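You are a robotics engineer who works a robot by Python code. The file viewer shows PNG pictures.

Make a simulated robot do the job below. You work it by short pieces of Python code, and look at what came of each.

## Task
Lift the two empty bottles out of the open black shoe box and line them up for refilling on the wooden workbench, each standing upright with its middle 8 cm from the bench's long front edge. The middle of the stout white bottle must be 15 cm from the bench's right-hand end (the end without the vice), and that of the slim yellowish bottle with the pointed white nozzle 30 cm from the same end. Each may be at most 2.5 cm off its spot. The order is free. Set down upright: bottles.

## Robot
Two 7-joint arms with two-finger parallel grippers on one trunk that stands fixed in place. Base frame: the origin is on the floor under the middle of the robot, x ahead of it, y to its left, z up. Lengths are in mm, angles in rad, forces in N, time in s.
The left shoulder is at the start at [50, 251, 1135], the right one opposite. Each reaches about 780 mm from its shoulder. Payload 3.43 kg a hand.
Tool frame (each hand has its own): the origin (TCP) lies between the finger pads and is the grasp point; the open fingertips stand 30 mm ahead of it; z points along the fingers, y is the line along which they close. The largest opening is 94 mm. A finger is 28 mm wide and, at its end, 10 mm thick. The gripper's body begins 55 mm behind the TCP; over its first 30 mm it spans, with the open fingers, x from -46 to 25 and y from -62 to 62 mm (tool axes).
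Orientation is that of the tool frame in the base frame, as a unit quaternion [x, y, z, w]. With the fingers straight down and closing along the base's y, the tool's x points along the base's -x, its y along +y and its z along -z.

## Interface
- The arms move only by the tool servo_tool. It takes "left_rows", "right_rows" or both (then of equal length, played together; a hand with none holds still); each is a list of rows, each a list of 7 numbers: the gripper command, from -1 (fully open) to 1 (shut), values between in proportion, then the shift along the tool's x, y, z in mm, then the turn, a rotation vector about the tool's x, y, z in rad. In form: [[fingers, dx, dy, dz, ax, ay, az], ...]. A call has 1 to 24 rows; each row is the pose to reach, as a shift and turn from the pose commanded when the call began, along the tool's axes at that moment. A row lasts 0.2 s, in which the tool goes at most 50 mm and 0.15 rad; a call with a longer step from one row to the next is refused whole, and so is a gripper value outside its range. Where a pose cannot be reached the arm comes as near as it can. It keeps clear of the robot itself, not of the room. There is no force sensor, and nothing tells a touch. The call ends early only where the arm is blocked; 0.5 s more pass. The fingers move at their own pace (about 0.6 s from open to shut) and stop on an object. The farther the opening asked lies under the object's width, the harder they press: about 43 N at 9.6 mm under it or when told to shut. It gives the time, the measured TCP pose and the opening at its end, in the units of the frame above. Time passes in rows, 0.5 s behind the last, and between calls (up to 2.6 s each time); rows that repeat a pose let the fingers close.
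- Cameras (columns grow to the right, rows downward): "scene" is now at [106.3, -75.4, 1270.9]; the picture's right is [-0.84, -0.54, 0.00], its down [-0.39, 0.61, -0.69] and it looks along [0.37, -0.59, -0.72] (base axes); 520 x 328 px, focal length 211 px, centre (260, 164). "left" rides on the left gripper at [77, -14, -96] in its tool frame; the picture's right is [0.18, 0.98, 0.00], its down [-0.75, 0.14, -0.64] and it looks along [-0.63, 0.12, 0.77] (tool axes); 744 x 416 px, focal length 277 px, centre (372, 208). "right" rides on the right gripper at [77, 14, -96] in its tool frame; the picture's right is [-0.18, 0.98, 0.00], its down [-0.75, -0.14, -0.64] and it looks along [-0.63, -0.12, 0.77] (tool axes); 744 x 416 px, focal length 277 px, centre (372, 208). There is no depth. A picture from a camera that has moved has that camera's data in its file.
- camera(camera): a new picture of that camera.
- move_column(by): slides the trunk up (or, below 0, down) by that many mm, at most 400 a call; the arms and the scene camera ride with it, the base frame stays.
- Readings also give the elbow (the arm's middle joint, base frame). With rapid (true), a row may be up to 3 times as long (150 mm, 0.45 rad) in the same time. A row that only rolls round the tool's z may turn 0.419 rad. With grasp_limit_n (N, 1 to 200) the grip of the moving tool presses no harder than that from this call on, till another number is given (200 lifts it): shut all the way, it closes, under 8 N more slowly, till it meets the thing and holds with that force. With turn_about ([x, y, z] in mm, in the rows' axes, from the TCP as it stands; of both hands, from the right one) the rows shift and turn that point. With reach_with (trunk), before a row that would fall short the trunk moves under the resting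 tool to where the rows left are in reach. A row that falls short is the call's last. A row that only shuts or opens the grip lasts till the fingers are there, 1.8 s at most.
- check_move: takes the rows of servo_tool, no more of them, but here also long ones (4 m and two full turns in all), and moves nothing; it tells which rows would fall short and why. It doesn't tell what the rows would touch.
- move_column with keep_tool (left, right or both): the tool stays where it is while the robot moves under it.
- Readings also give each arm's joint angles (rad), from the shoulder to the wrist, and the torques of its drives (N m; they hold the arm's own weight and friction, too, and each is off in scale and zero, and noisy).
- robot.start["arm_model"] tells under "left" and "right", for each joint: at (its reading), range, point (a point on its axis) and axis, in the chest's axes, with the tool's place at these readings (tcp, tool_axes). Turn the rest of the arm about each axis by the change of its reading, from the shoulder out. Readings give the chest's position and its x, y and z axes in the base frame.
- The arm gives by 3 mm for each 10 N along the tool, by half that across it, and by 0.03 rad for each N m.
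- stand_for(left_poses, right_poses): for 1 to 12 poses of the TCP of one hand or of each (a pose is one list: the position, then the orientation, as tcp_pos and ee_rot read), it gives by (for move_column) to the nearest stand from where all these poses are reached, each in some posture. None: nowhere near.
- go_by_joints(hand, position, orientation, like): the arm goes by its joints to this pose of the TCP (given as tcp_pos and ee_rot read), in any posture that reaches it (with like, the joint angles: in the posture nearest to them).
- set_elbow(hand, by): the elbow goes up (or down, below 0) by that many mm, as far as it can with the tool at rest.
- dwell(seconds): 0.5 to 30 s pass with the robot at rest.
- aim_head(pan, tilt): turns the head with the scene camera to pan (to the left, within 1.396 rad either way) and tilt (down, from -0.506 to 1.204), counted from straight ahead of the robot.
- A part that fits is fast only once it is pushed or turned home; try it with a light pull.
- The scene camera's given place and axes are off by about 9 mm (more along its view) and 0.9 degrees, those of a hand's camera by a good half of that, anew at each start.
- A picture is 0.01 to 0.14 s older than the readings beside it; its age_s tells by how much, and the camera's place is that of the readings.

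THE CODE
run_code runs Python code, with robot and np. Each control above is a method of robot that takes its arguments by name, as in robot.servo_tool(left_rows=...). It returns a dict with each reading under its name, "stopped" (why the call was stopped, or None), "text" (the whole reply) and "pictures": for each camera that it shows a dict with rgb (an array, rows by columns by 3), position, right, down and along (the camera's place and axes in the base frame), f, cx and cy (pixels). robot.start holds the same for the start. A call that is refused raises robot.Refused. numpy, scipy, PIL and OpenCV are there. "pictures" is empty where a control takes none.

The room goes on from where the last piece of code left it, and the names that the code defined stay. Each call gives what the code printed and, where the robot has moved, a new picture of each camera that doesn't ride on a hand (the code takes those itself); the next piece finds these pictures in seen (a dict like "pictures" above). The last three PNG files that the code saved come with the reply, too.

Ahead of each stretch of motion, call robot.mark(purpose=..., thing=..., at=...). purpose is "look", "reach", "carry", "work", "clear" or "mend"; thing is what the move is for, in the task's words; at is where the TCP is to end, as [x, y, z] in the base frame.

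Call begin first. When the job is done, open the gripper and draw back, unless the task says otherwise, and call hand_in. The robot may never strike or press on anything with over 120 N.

Request:
begin()

```text
The code runs in /workdir/runs/start0.
t: 0.0
left_tcp_pos: [403.6, -22.7, 1110.3]
left_ee_rot: [0.0, 1.0, 0.0, 0.0]
left_opening: 94.1
left_joint angles: [1.997, 0.068, -1.557, 1.386, 1.983, -1.686, 1.347]
left_joint torques: [11.59, 2.54, 5.49, -2.56, 0.09, 0.0, 0.08]
left_elbow: [324.7, 250.6, 1257.6]
right_tcp_pos: [264.0, -351.3, 1177.6]
right_ee_rot: [0.0, 1.0, 0.0, 0.0]
right_opening: 93.9
right_joint angles: [0.098, 1.981, 0.576, 2.073, -0.848, 1.892, -2.412]
right_joint torques: [4.21, 6.5, 3.43, -3.92, -0.1, -0.02, 0.17]
right_elbow: [54.3, -518.6, 1264.6]
trunk travel left (down, up): [-350.0, 82.0]
chest position: [0.3, 0.8, 1134.2]
chest axes: [[1.0, 0.0, 0.0], [0.0, 1.0, 0.0], [0.0, 0.0, 1.0]]
head pan, tilt: [-1.005, 0.803]
at 0 s; pictures: scene
```

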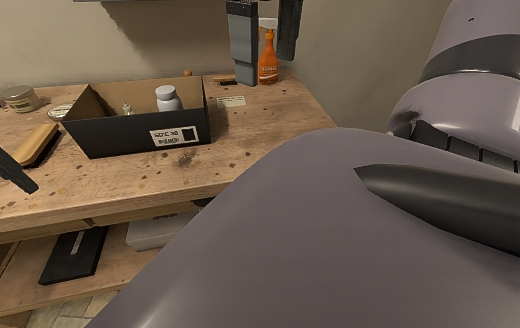

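```python
import numpy as np, cv2
from PIL import Image
print(robot.start.keys())
print(robot.start['arm_model'])
def save(p,name,s=2):
    im=Image.fromarray(np.asarray(p['rgb']).astype(np.uint8))
    im=im.resize((im.width*s,im.height*s),Image.LANCZOS); im.save(name)
def info(p): print({k:(np.round(v,3).tolist() if k!='rgb' else v.shape) for k,v in p.items()})
P0={}
for c in ['scene','left','right']:
    r=robot.camera(camera=c); P0[c]=r['pictures'][c]; info(P0[c]); save(P0[c],c+'0.png',3 if c=='scene' else 2)
```

```text
dict_keys(['stopped', 'text', 't', 'left_tcp_pos', 'left_ee_rot', 'left_opening', 'left_joint angles', 'left_joint torques', 'left_elbow', 'right_tcp_pos', 'right_ee_rot', 'right_opening', 'right_joint angles', 'right_joint torques', 'right_elbow', 'trunk travel left (down, up)', 'chest position', 'chest axes', 'head pan, tilt', 'pictures', 'arm_model'])
{'left': {'at': [1.99735, 0.06824, -1.55666, 1.38562, 1.98287, -1.68651, 1.34652], 'range': [[-1.15192, 2.96706], [-0.40143, 2.56563], [-2.56563, 2.56563], [0.03491, 2.51327], [-2.86234, 2.86234], [-2.00713, 2.00713], [-3.00197, 3.00197]], 'point': [[50.0, 186.7, 0.0], [50.0, 251.1, 0.0], [131.1, 257.2, 36.9], [321.4, 251.5, 123.7], [359.6, 167.3, 142.4], [403.2, -22.3, 165.1], [403.2, -22.3, 110.1]], 'axis': [[0.0, -1.0, 0.0], [-0.4138, 0.0, 0.9104], [-0.9083, -0.0681, -0.4128], [0.4146, -0.014, -0.9099], [-0.2225, 0.968, -0.1163], [-0.9746, -0.2241, -0.0004], [-0.0006, 0.0007, 1.0]], 'slides': [False, False, False, False, False, False, False], 'tcp': [403.3, -22.4, -24.9], 'tool_axes': [[-1.0, -0.0018, -0.0006], [-0.0018, 1.0, -0.0007], [0.0006, -0.0007, -1.0]]}, 'right': {'at': [0.09809, 1.98112, 0.57648, 2.07415, -0.84823, 1.89229, -2.4117], 'range': [[-1.15192, 2.96706], [-0.40143, 2.56563], [-2.56563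, 2.56563], [0.03491, 2.51327], [-2.86234, 2.86234], [-2.00713, 2.00713], [-3.00197, 3.00197]], 'point': [[50.0, -186.7, 0.0], [50.0, -251.1, 0.0], [46.5, -333.0, 35.4], [54.1, -519.7, 129.7], [126.1, -475.3, 171.4], [264.6, -351.4, 233.3], [264.6, -351.4, 178.3]], 'axis': [[0.0, -1.0, 0.0], [-0.9952, 0.0, -0.0978], [-0.039, -0.917, 0.3969], [-0.6177, 0.3344, 0.7118], [0.7068, 0.6328, 0.3162], [-0.667, 0.745, 0.0002], [0.0, 0.0002, -1.0]], 'slides': [False, False, False, False, False, False, False], 'tcp': [264.6, -351.4, 43.3], 'tool_axes': [[-1.0, -0.0004, 0.0], [-0.0004, 1.0, 0.0002], [0.0, 0.0002, -1.0]]}}
{'position': [106.3, -75.4, 1270.9], 'right': [-0.844, -0.536, 0.0], 'down': [-0.386, 0.608, -0.694], 'along': [0.372, -0.586, -0.72], 'f': 210.7, 'cx': 260.0, 'cy': 164.0, 'age_s': 0.042, 'rgb': (328, 520, 3)}
{'position': [325.9, -35.8, 1206.1], 'right': [-0.184, 0.983, 0.0], 'down': [0.753, 0.141, 0.643], 'along': [0.632, 0.118, -0.766], 'f': 276.9, 'cx': 372.0, 'cy': 208.0, 'age_s': 0.037, 'rgb': (416, 744, 3)}
{'position': [187.8, -337.1, 1274.8], 'right': [0.184, 0.983, -0.001], 'down': [0.754, -0.14, 0.642], 'along': [0.63, -0.119, -0.767], 'f': 276.9, 'cx': 372.0, 'cy': 208.0, 'age_s': 0.029, 'rgb': (416, 744, 3)}
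at 0 s; pictures: scene0.png, left0.png, right0.png
```

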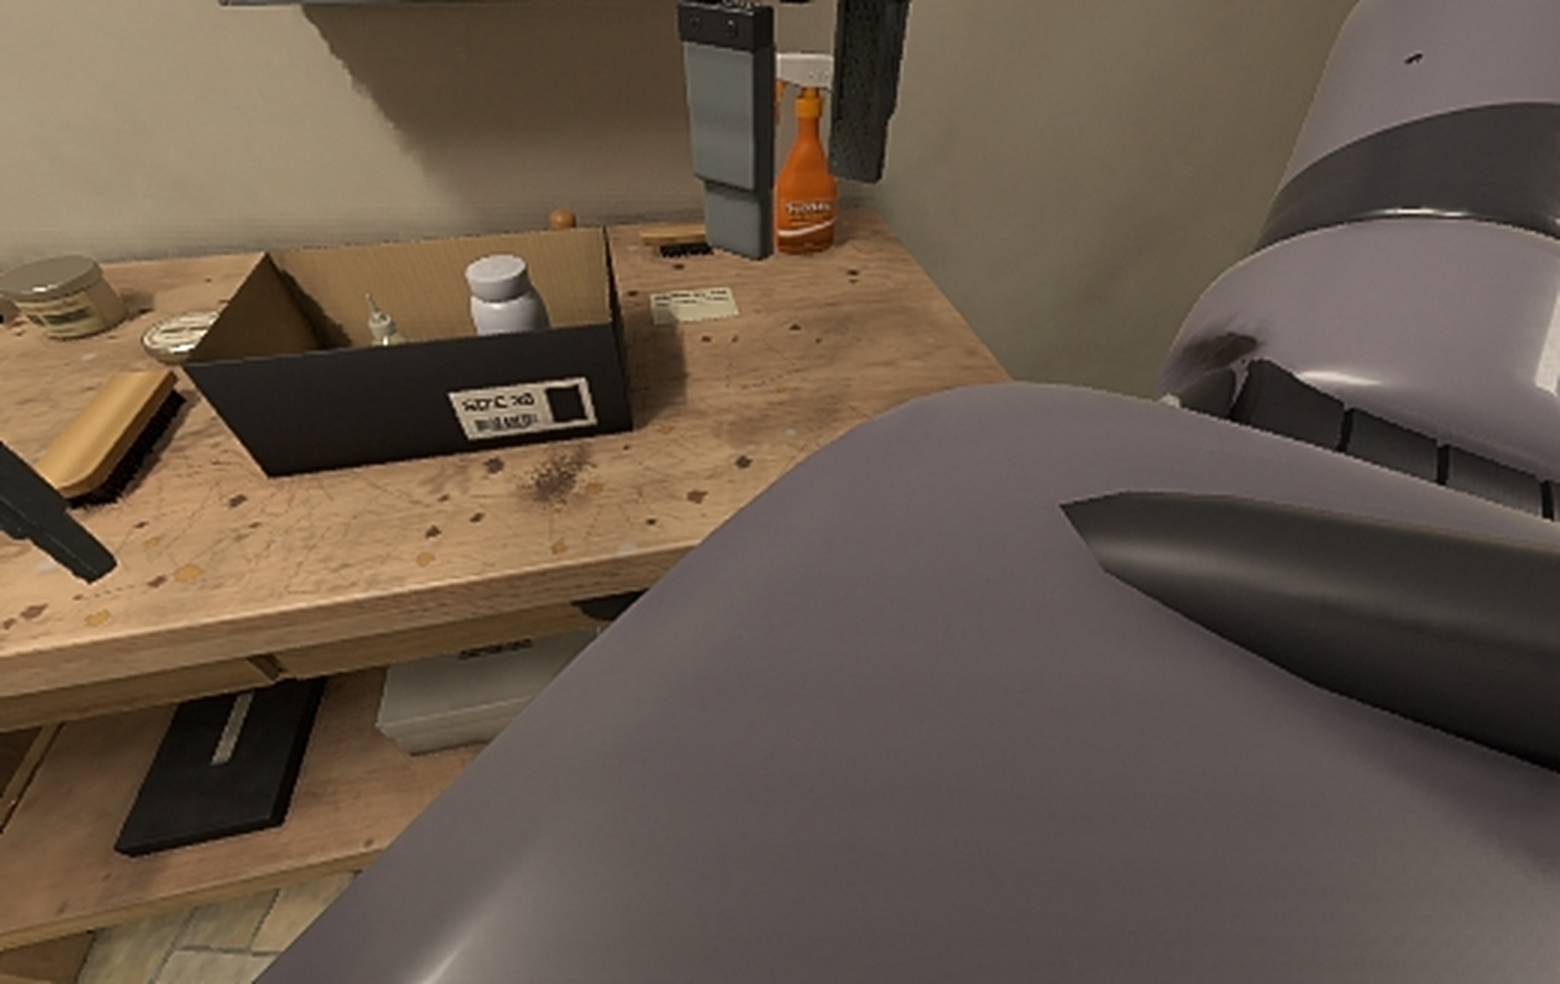

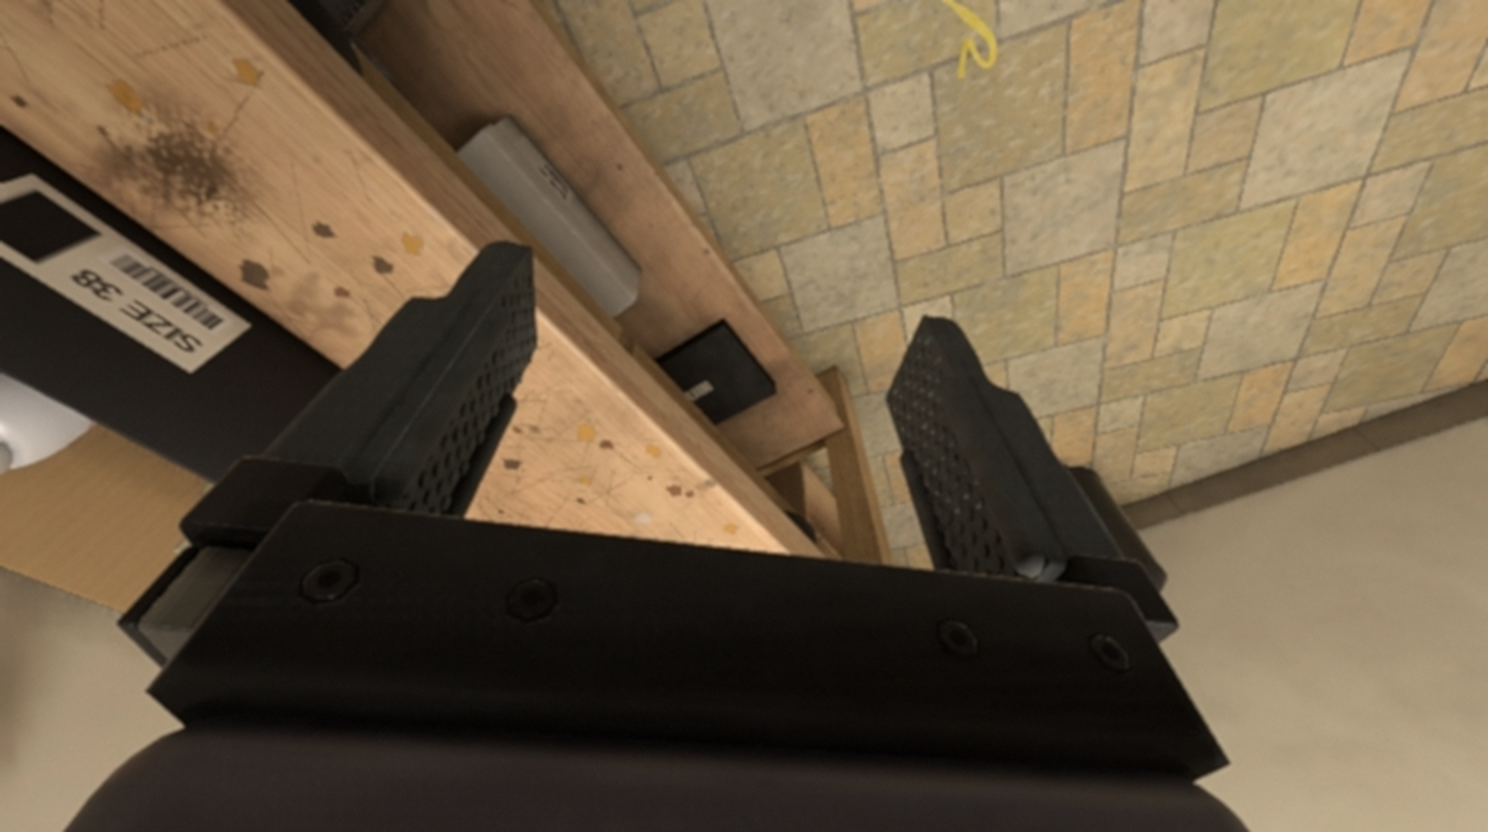

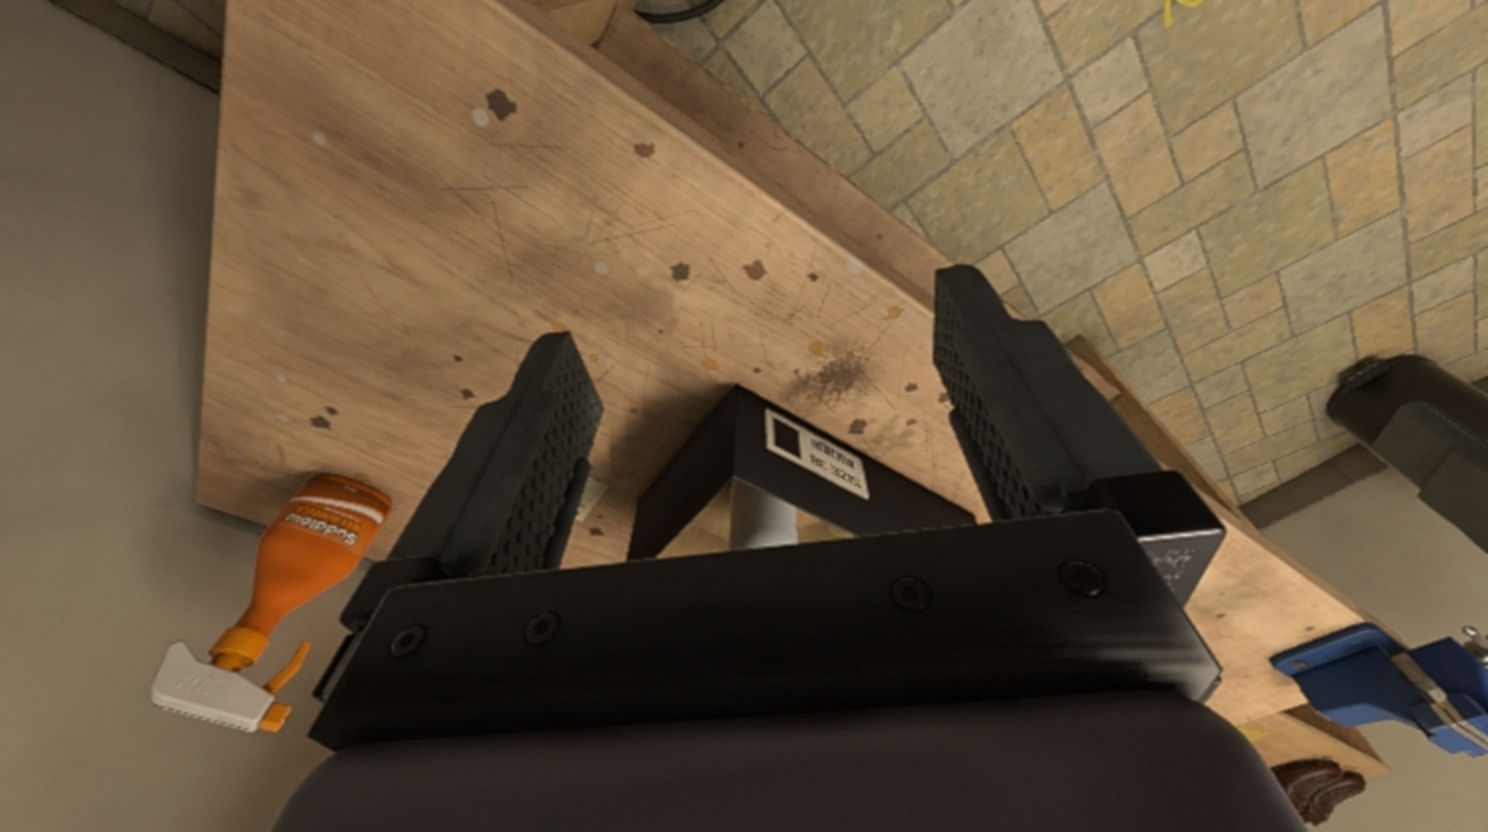

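```python
def ray(p,u,v):
    d=np.array(p['along'])+np.array(p['right'])*(u-p['cx'])/p['f']+np.array(p['down'])*(v-p['cy'])/p['f']
    return np.array(p['position'],float),d/np.linalg.norm(d)
def tri(rs):
    A=np.zeros((3,3));b=np.zeros(3)
    for o,d in rs:
        M=np.eye(3)-np.outer(d,d);A+=M;b+=M@o
    x=np.linalg.solve(A,b)
    return x,[round(float(np.linalg.norm(np.cross(x-o,d))),1) for o,d in rs]
def onz(p,u,v,z):
    o,d=ray(p,u,v);return o+d*(z-o[2])/d[2]
def proj(p,X):
    d=np.array(X,float)-np.array(p['position']);z=d@np.array(p['along'])
    return np.array([p['cx']+p['f']*(d@np.array(p['right']))/z,p['cy']+p['f']*(d@np.array(p['down']))/z])
sc={'scene':3,'left':2,'right':2}
F={'boxBR':{'scene':(632,430),'right':(737,385)},
'boxTR':{'scene':(613,322),'right':(735,478)},
'speck':{'scene':(555,476),'right':(833,375),'left':(185,165)},
'brown':{'scene':(697,496),'right':(755,269)},
'dark':{'scene':(743,462),'right':(680,271)},
'orange':{'scene':(559,547),'right':(893,312),'left':(247,71)},
'dark2':{'scene':(494,466),'right':(857,426),'left':(254,272)},
'dark3':{'scene':(476,517),'right':(911,387),'left':(323,230)},
'dot':{'scene':(651,521),'right':(813,277),'left':(19,101)},
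'or2':{'scene':(425,559),'left':(412,243)},
'or3':{'scene':(188,573),'left':(586,432)},
'or4':{'scene':(98,618),'left':(653,451)},
'bk':{'scene':(878,209),'right':(198,501)},
'd4':{'scene':(853,273),'right':(320,422)},
}
for k,f in F.items():
    x,e=tri([ray(P0[c],u/sc[c],v/sc[c]) for c,(u,v) in f.items()]);print(k,x.round(0),e)
def crop(p,box,name,s=6):
    im=Image.fromarray(np.asarray(p['rgb']).astype(np.uint8)).crop(box)
    im.resize((im.width*s,im.height*s),Image.BICUBIC).save(name)
crop(P0['scene'],(50,60,230,180),'c1.png',8)
```

```text
boxBR [ 487. -400.  864.] [0.8, 0.8]
boxTR [ 480. -399.  987.] [1.4, 1.4]
speck [ 471. -308.  892.] [11.3, 5.9, 6.8]
brown [ 378. -365.  862.] [0.6, 0.6]
dark [ 370. -424.  861.] [0.6, 0.6]
orange [ 418. -257.  890.] [12.4, 6.0, 8.2]
dark2 [ 529. -291.  893.] [13.2, 6.2, 8.3]
dark3 [ 494. -243.  892.] [12.9, 5.8, 8.4]
dot [ 396. -321.  904.] [31.2, 20.6, 49.5]
or2 [ 471. -180.  920.] [8.0, 8.0]
or3 [569. -84. 941.] [8.3, 8.3]
or4 [576. -40. 943.] [9.7, 9.7]
bk [  529. -1020.   862.] [7.0, 7.0]
d4 [ 461. -818.  857.] [1.3, 1.3]
at 0 s; pictures: c1.png
```

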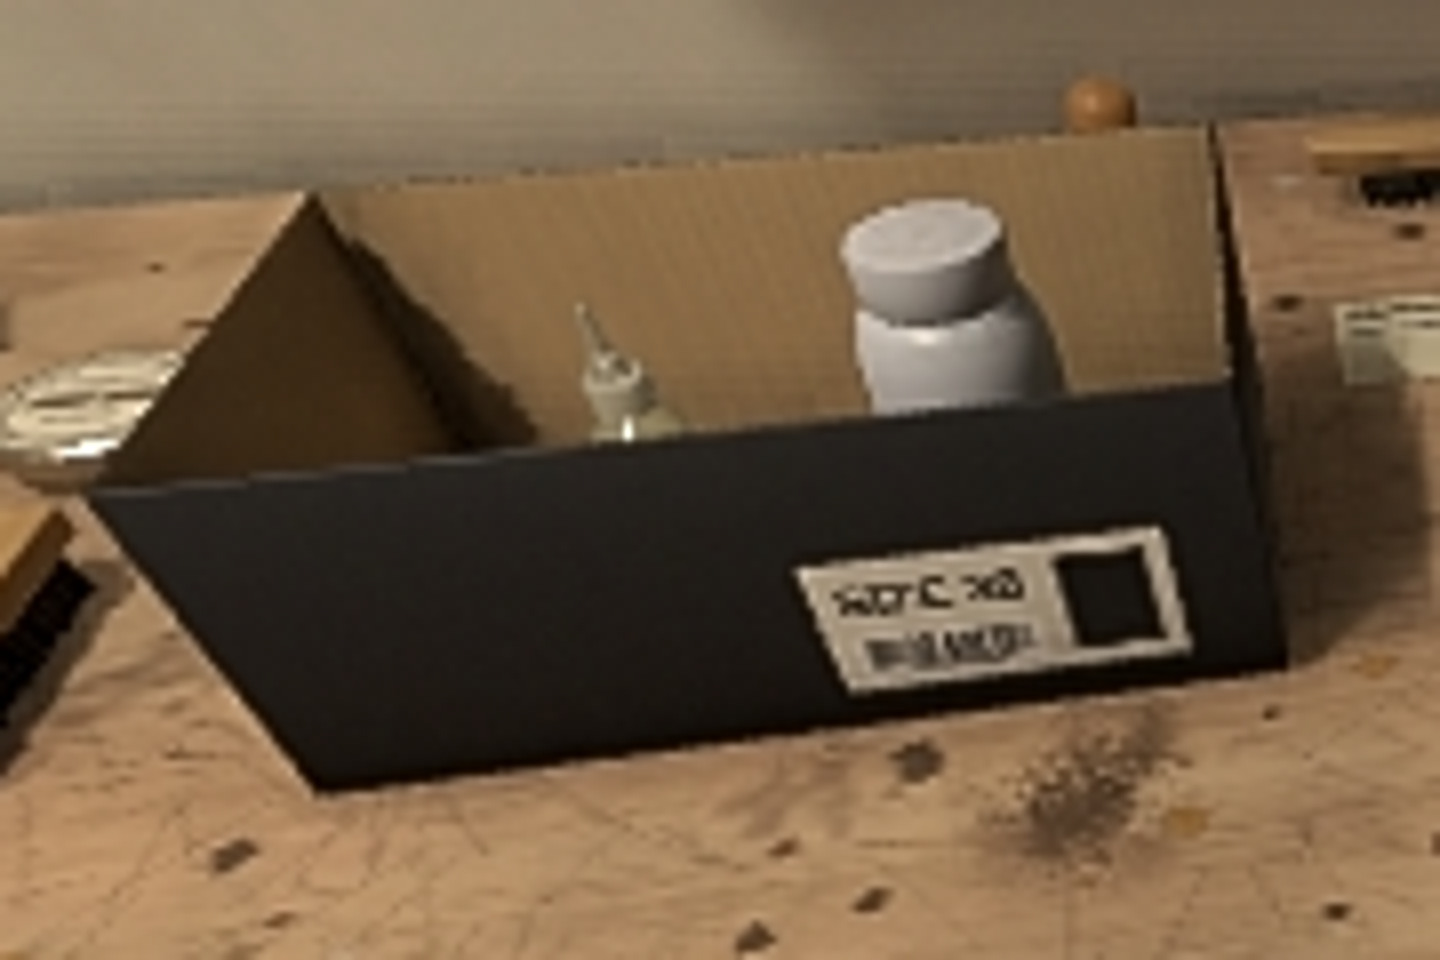

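```python
import itertools
for k,f in F.items():
    if len(f)==3:
        for a,b in itertools.combinations(f,2):
            x,e=tri([ray(P0[c],f[c][0]/sc[c],f[c][1]/sc[c]) for c in (a,b)]);print(k,a,b,x.round(0),e)
def ortho(p,z,name,x0=100,x1=1000,y0=-1100,y1=300,res=1.0):
    xs=np.arange(x1,x0,-res);ys=np.arange(y1,y0,-res)
    X,Y=np.meshgrid(xs,ys,indexing='ij')
    D=np.stack([X,Y,np.full_like(X,z)],-1)-np.array(p['position'])
    zz=D@np.array(p['along'])
    u=p['cx']+p['f']*(D@np.array(p['right']))/zz-0.5;v=p['cy']+p['f']*(D@np.array(p['down']))/zz-0.5
    u[zz<=0]=-10
    im=cv2.remap(np.asarray(p['rgb']).astype(np.uint8),u.astype(np.float32),v.astype(np.float32),cv2.INTER_CUBIC)
    for x in range(int(np.ceil(x0/100))*100,int(x1),100):
        r=int((x1-x)/res);cv2.line(im,(0,r),(im.shape[1],r),(0,255,255),1);cv2.putText(im,str(x),(2,r-2),0,0.5,(0,255,0),1)
    for y in range(int(np.ceil(y0/100))*100,int(y1),100):
        r=int((y1-y)/res);cv2.line(im,(r,0),(r,im.shape[0]),(0,255,255),1);cv2.putText(im,str(y),(r+2,14),0,0.5,(0,255,0),1)
    Image.fromarray(im).save(name);return im
for c in P0: ortho(P0[c],862,'o_'+c+'.png')
```

```text
speck scene right [ 494. -311.  867.] [3.4, 3.4]
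speck scene left [ 452. -285.  919.] [4.0, 4.0]
speck right left [ 468. -314.  894.] [1.6, 1.6]
orange scene right [ 439. -257.  861.] [0.2, 0.2]
orange scene left [ 404. -242.  912.] [7.6, 7.6]
orange right left [ 415. -263.  896.] [2.1, 2.1]
dark2 scene right [ 561. -294.  862.] [0.6, 0.6]
dark2 scene left [ 502. -268.  922.] [6.6, 6.6]
dark2 right left [ 526. -297.  898.] [1.7, 1.7]
dark3 scene right [ 522. -242.  863.] [1.0, 1.0]
dark3 scene left [ 472. -225.  920.] [7.1, 7.1]
dark3 right left [ 491. -250.  897.] [1.5, 1.5]
dot scene right [ 394. -320.  861.] [0.5, 0.5]
dot scene left [ 410. -328.  900.] [40.0, 40.0]
dot right left [ 400. -325.  927.] [33.8, 33.8]
at 0 s; pictures: o_scene.png, o_left.png, o_right.png
```

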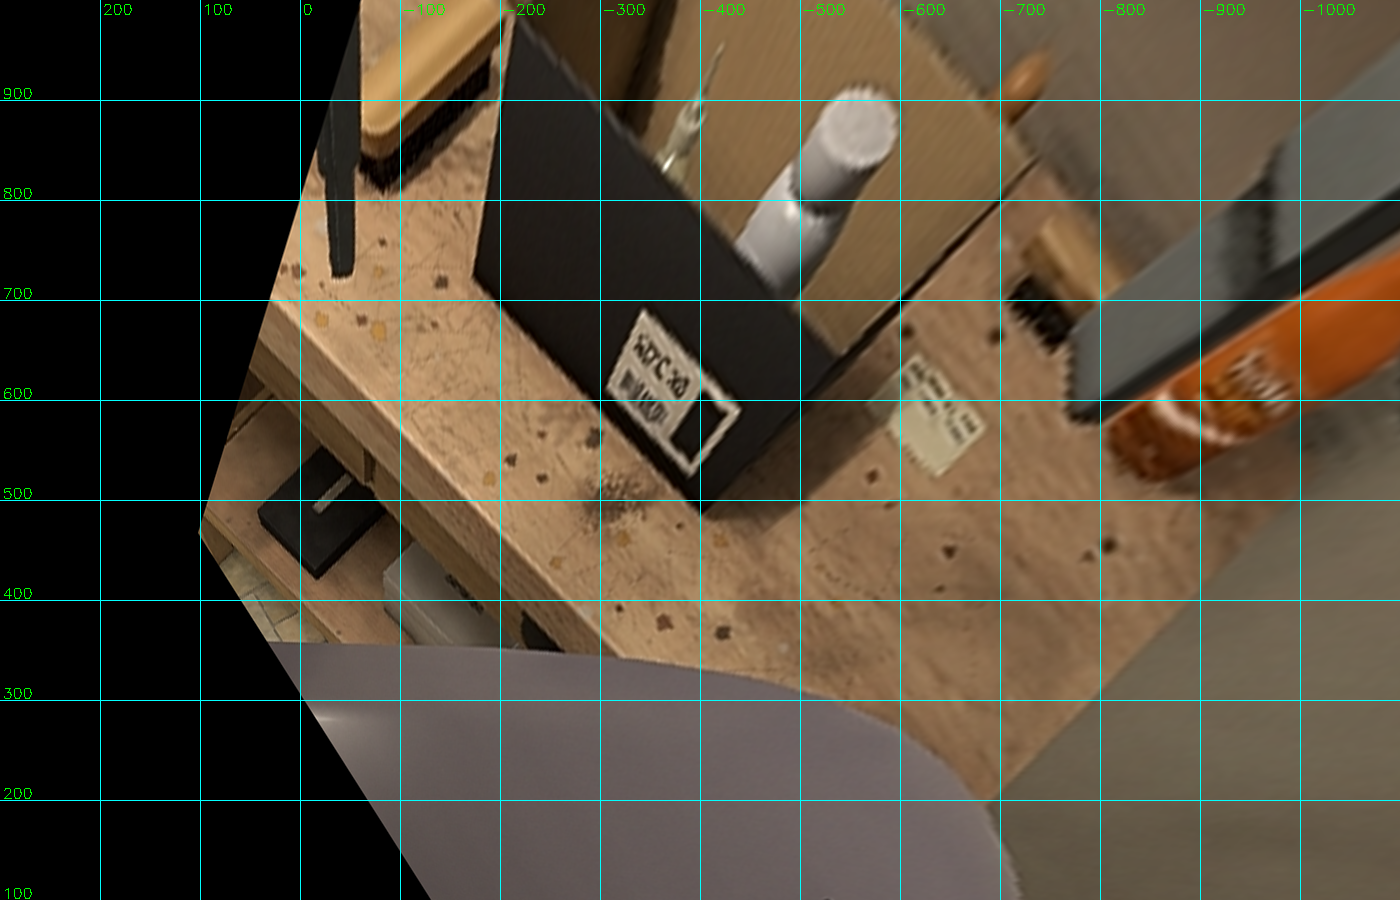

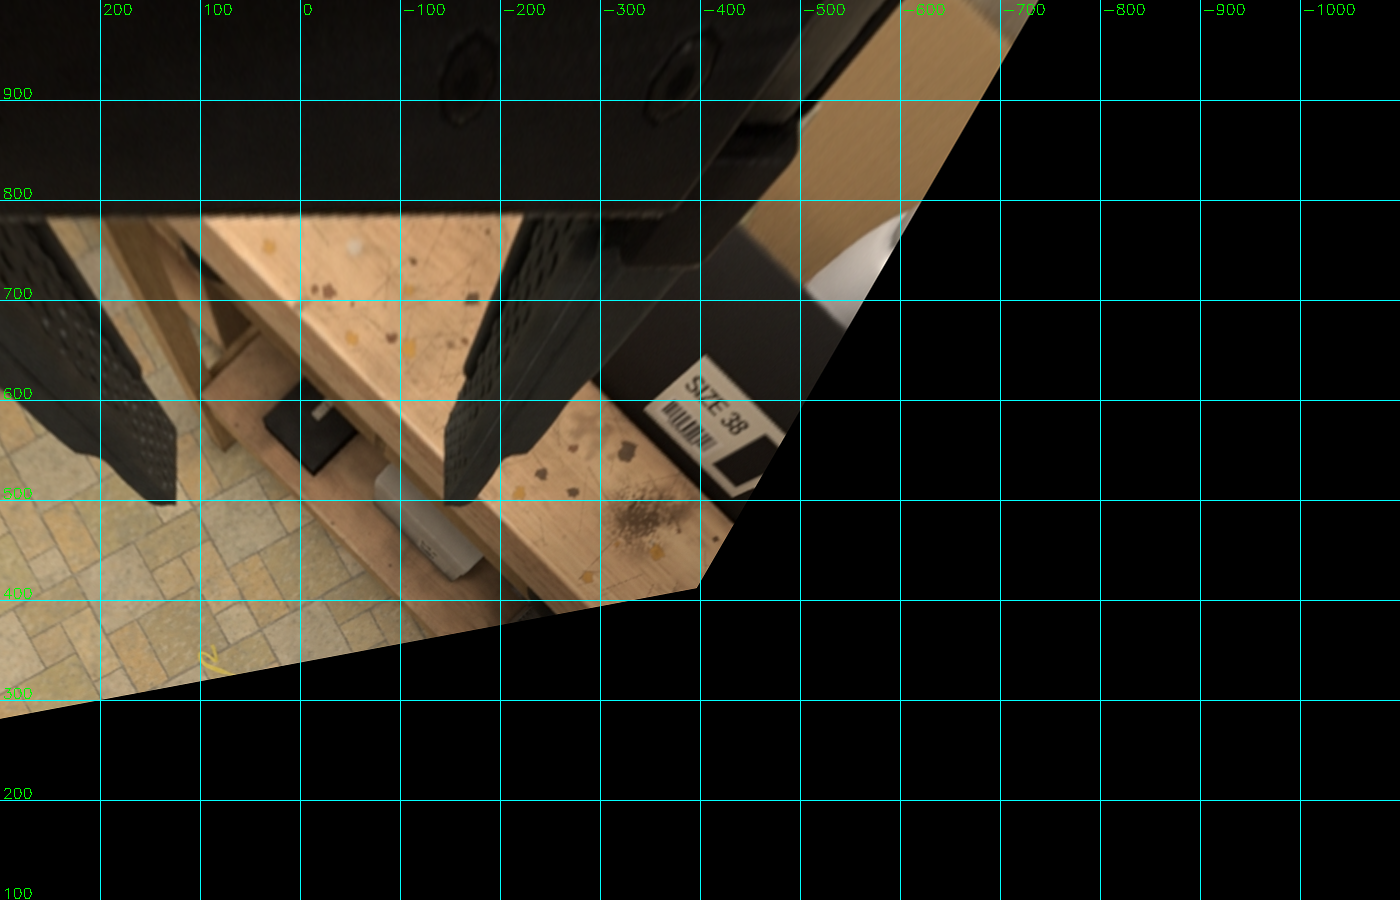

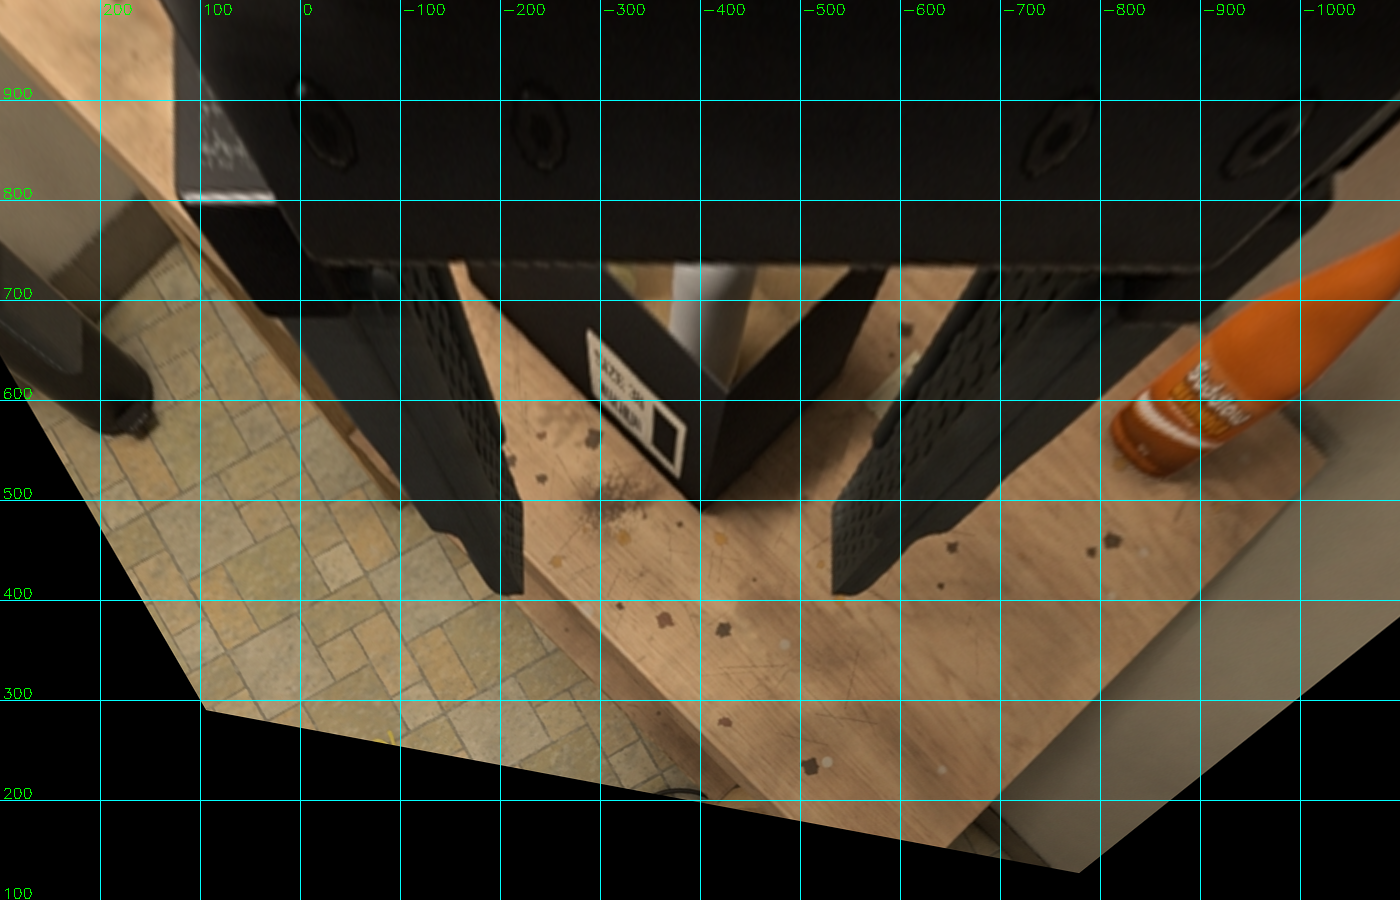

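```python
from scipy.spatial.transform import Rotation as Rot
S0=robot.start
def toolpt(r,h,v): return np.array(r[h+'_tcp_pos'])+Rot.from_quat(r[h+'_ee_rot']).apply(v)
def overlay(p,pts,box,name,s=8):
    im=Image.fromarray(np.asarray(p['rgb']).astype(np.uint8)).crop(box)
    im=np.array(im.resize((im.width*s,im.height*s),Image.BICUBIC)).astype(float)
    im=(255*(im/255)**0.7).astype(np.uint8).copy()
    for X in pts:
        u,v=proj(p,X);cv2.circle(im,(int((u-box[0])*s),int((v-box[1])*s)),3,(255,0,0),-1)
    Image.fromarray(im).save(name)
tips=[[x,y,30] for x in(-14,14) for y in(-57,-47,47,57)]
overlay(P0['scene'],[toolpt(S0,'right',t) for t in tips],(200,0,330,110),'a.png',9)
overlay(P0['scene'],[toolpt(S0,'left',t) for t in tips],(0,120,100,220),'b.png',8)
overlay(P0['right'],[toolpt(S0,'right',t) for t in tips],(220,100,560,280),'c.png',4)
for t in tips: print(t,proj(P0['right'],toolpt(S0,'right',t)).round(1),proj(P0['left'],toolpt(S0,'left',t)).round(1))
```

```text
[-14, -57, 30] [281.4 201.9] [260.5 174.6]
[-14, -47, 30] [297.6 199.4] [279.4 177.5]
[-14, 47, 30] [462.  174.6] [444.3 202.4]
[-14, 57, 30] [481.  171.7] [460.5 204.8]
[14, -57, 30] [260.6 160.9] [256.3 125.7]
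[14, -47, 30] [278.6 157.8] [277.9 129.4]
[14, 47, 30] [463.3 126.2] [463.2 161. ]
[14, 57, 30] [484.8 122.5] [481.2 164.1]
at 0 s; pictures: a.png, b.png, c.png
```

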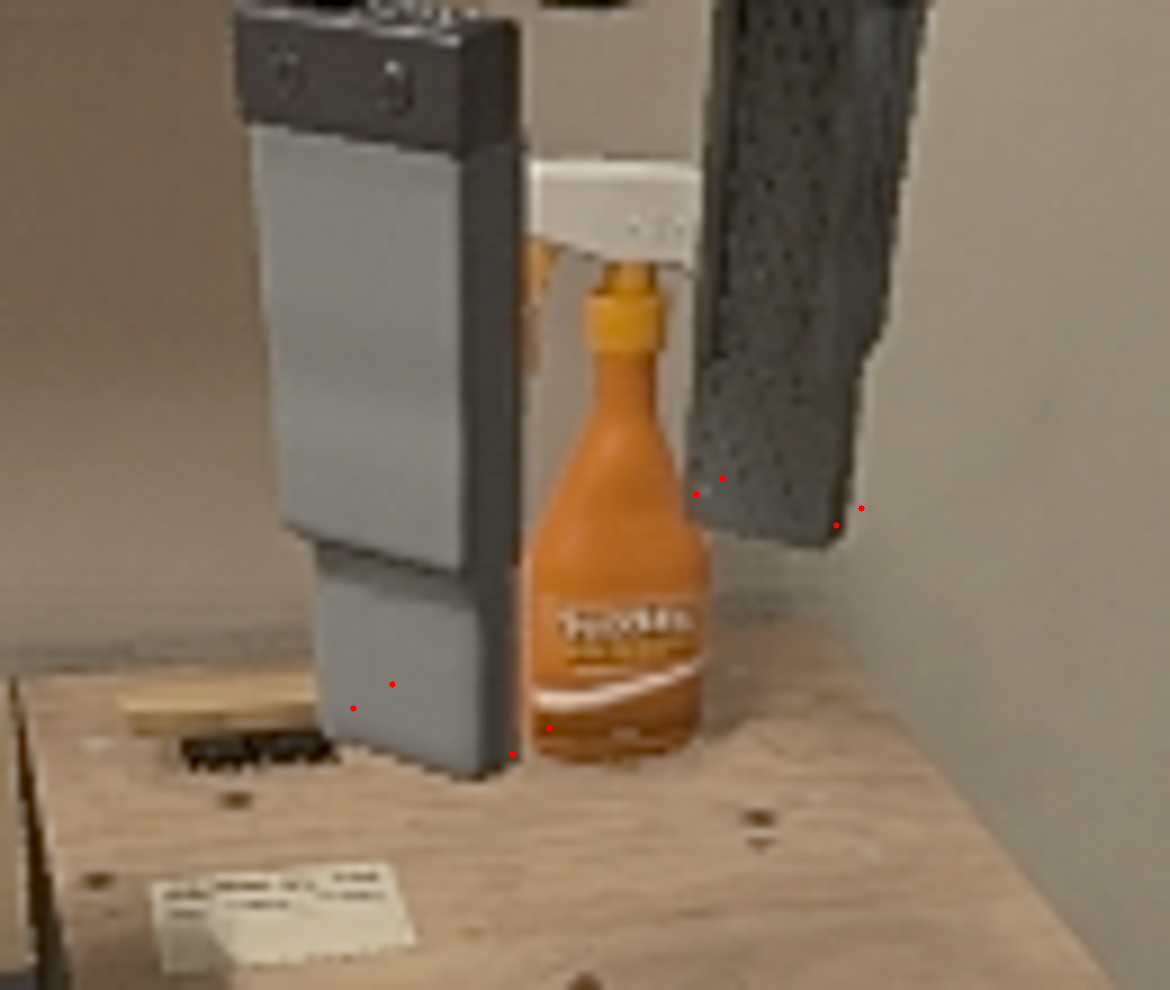

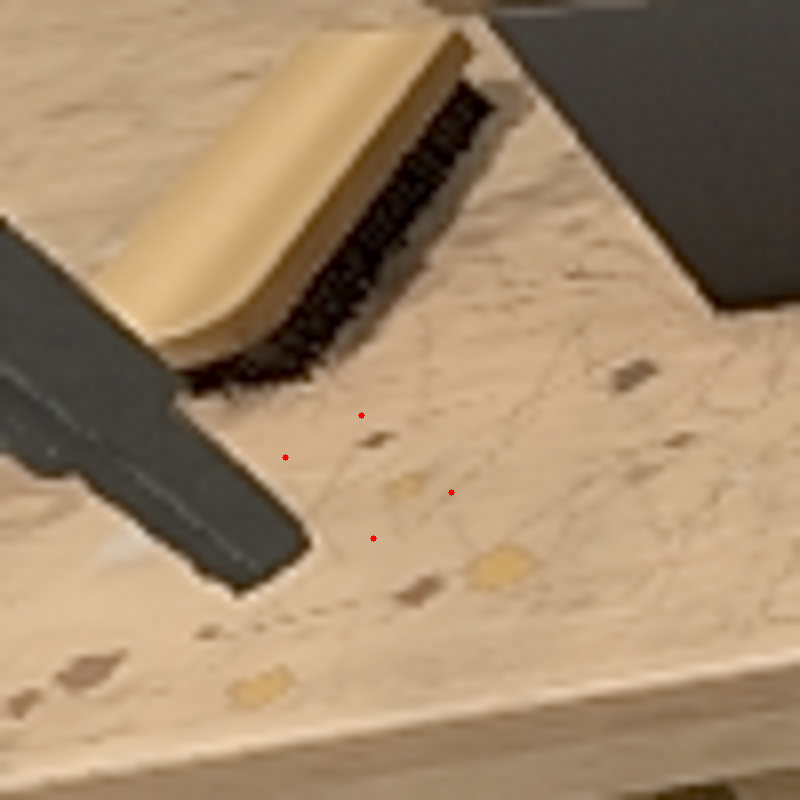

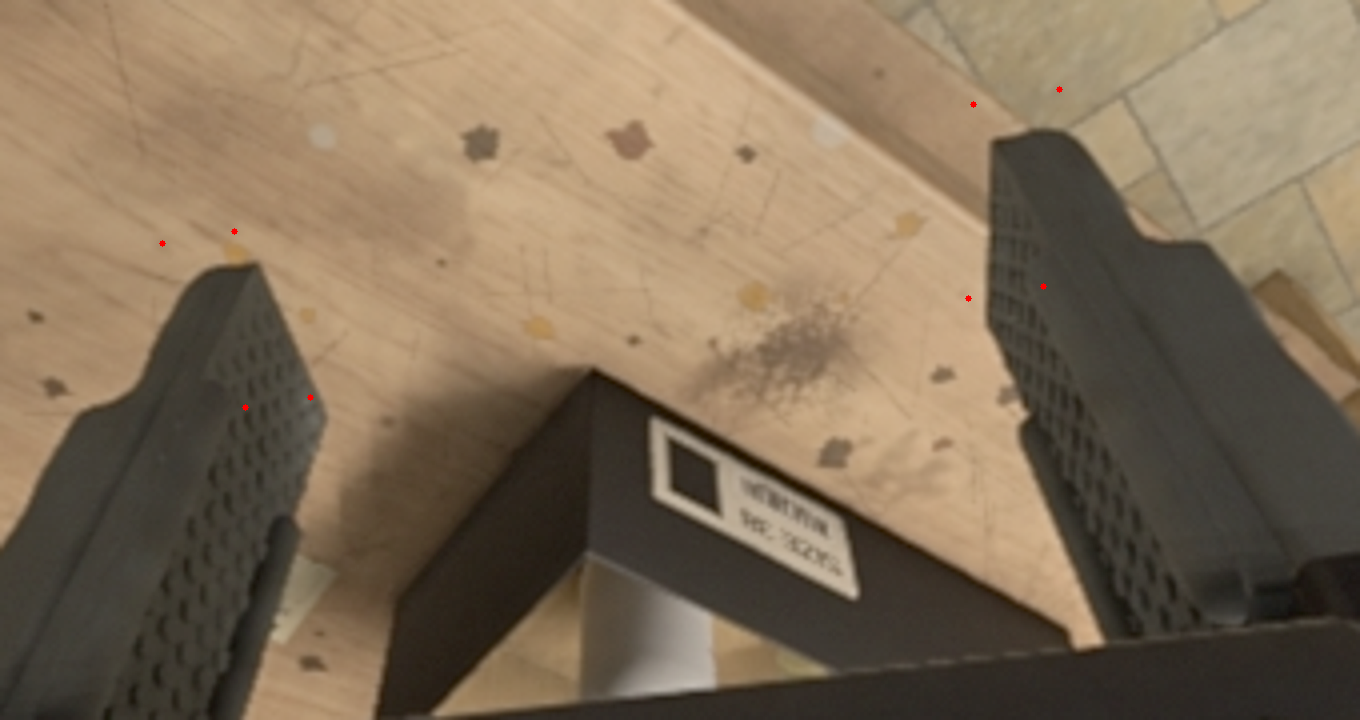

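```python
def zoom(p,box,name,s=6,g=0.7,step=10):
    im=Image.fromarray(np.asarray(p['rgb']).astype(np.uint8)).crop(box)
    im=np.array(im.resize((im.width*s,im.height*s),Image.BICUBIC)).astype(float)
    im=(255*(im/255)**g).astype(np.uint8).copy()
    Image.fromarray(im).save(name)
zoom(P0['left'],(50,100,650,400),'a.png',3,0.5)
zoom(P0['right'],(100,100,700,400),'b.png',3,0.5)
a=ortho(P0['left'],0,'c.png',x0=-300,x1=1700,y0=-800,y1=1400,res=2.5)
b=ortho(P0['right'],0,'c.png',x0=-300,x1=1700,y0=-800,y1=1400,res=2.5)
Image.fromarray(np.hstack([a,b])).save('c.png')
```

```text
at 0 s; pictures: a.png, b.png, c.png
```

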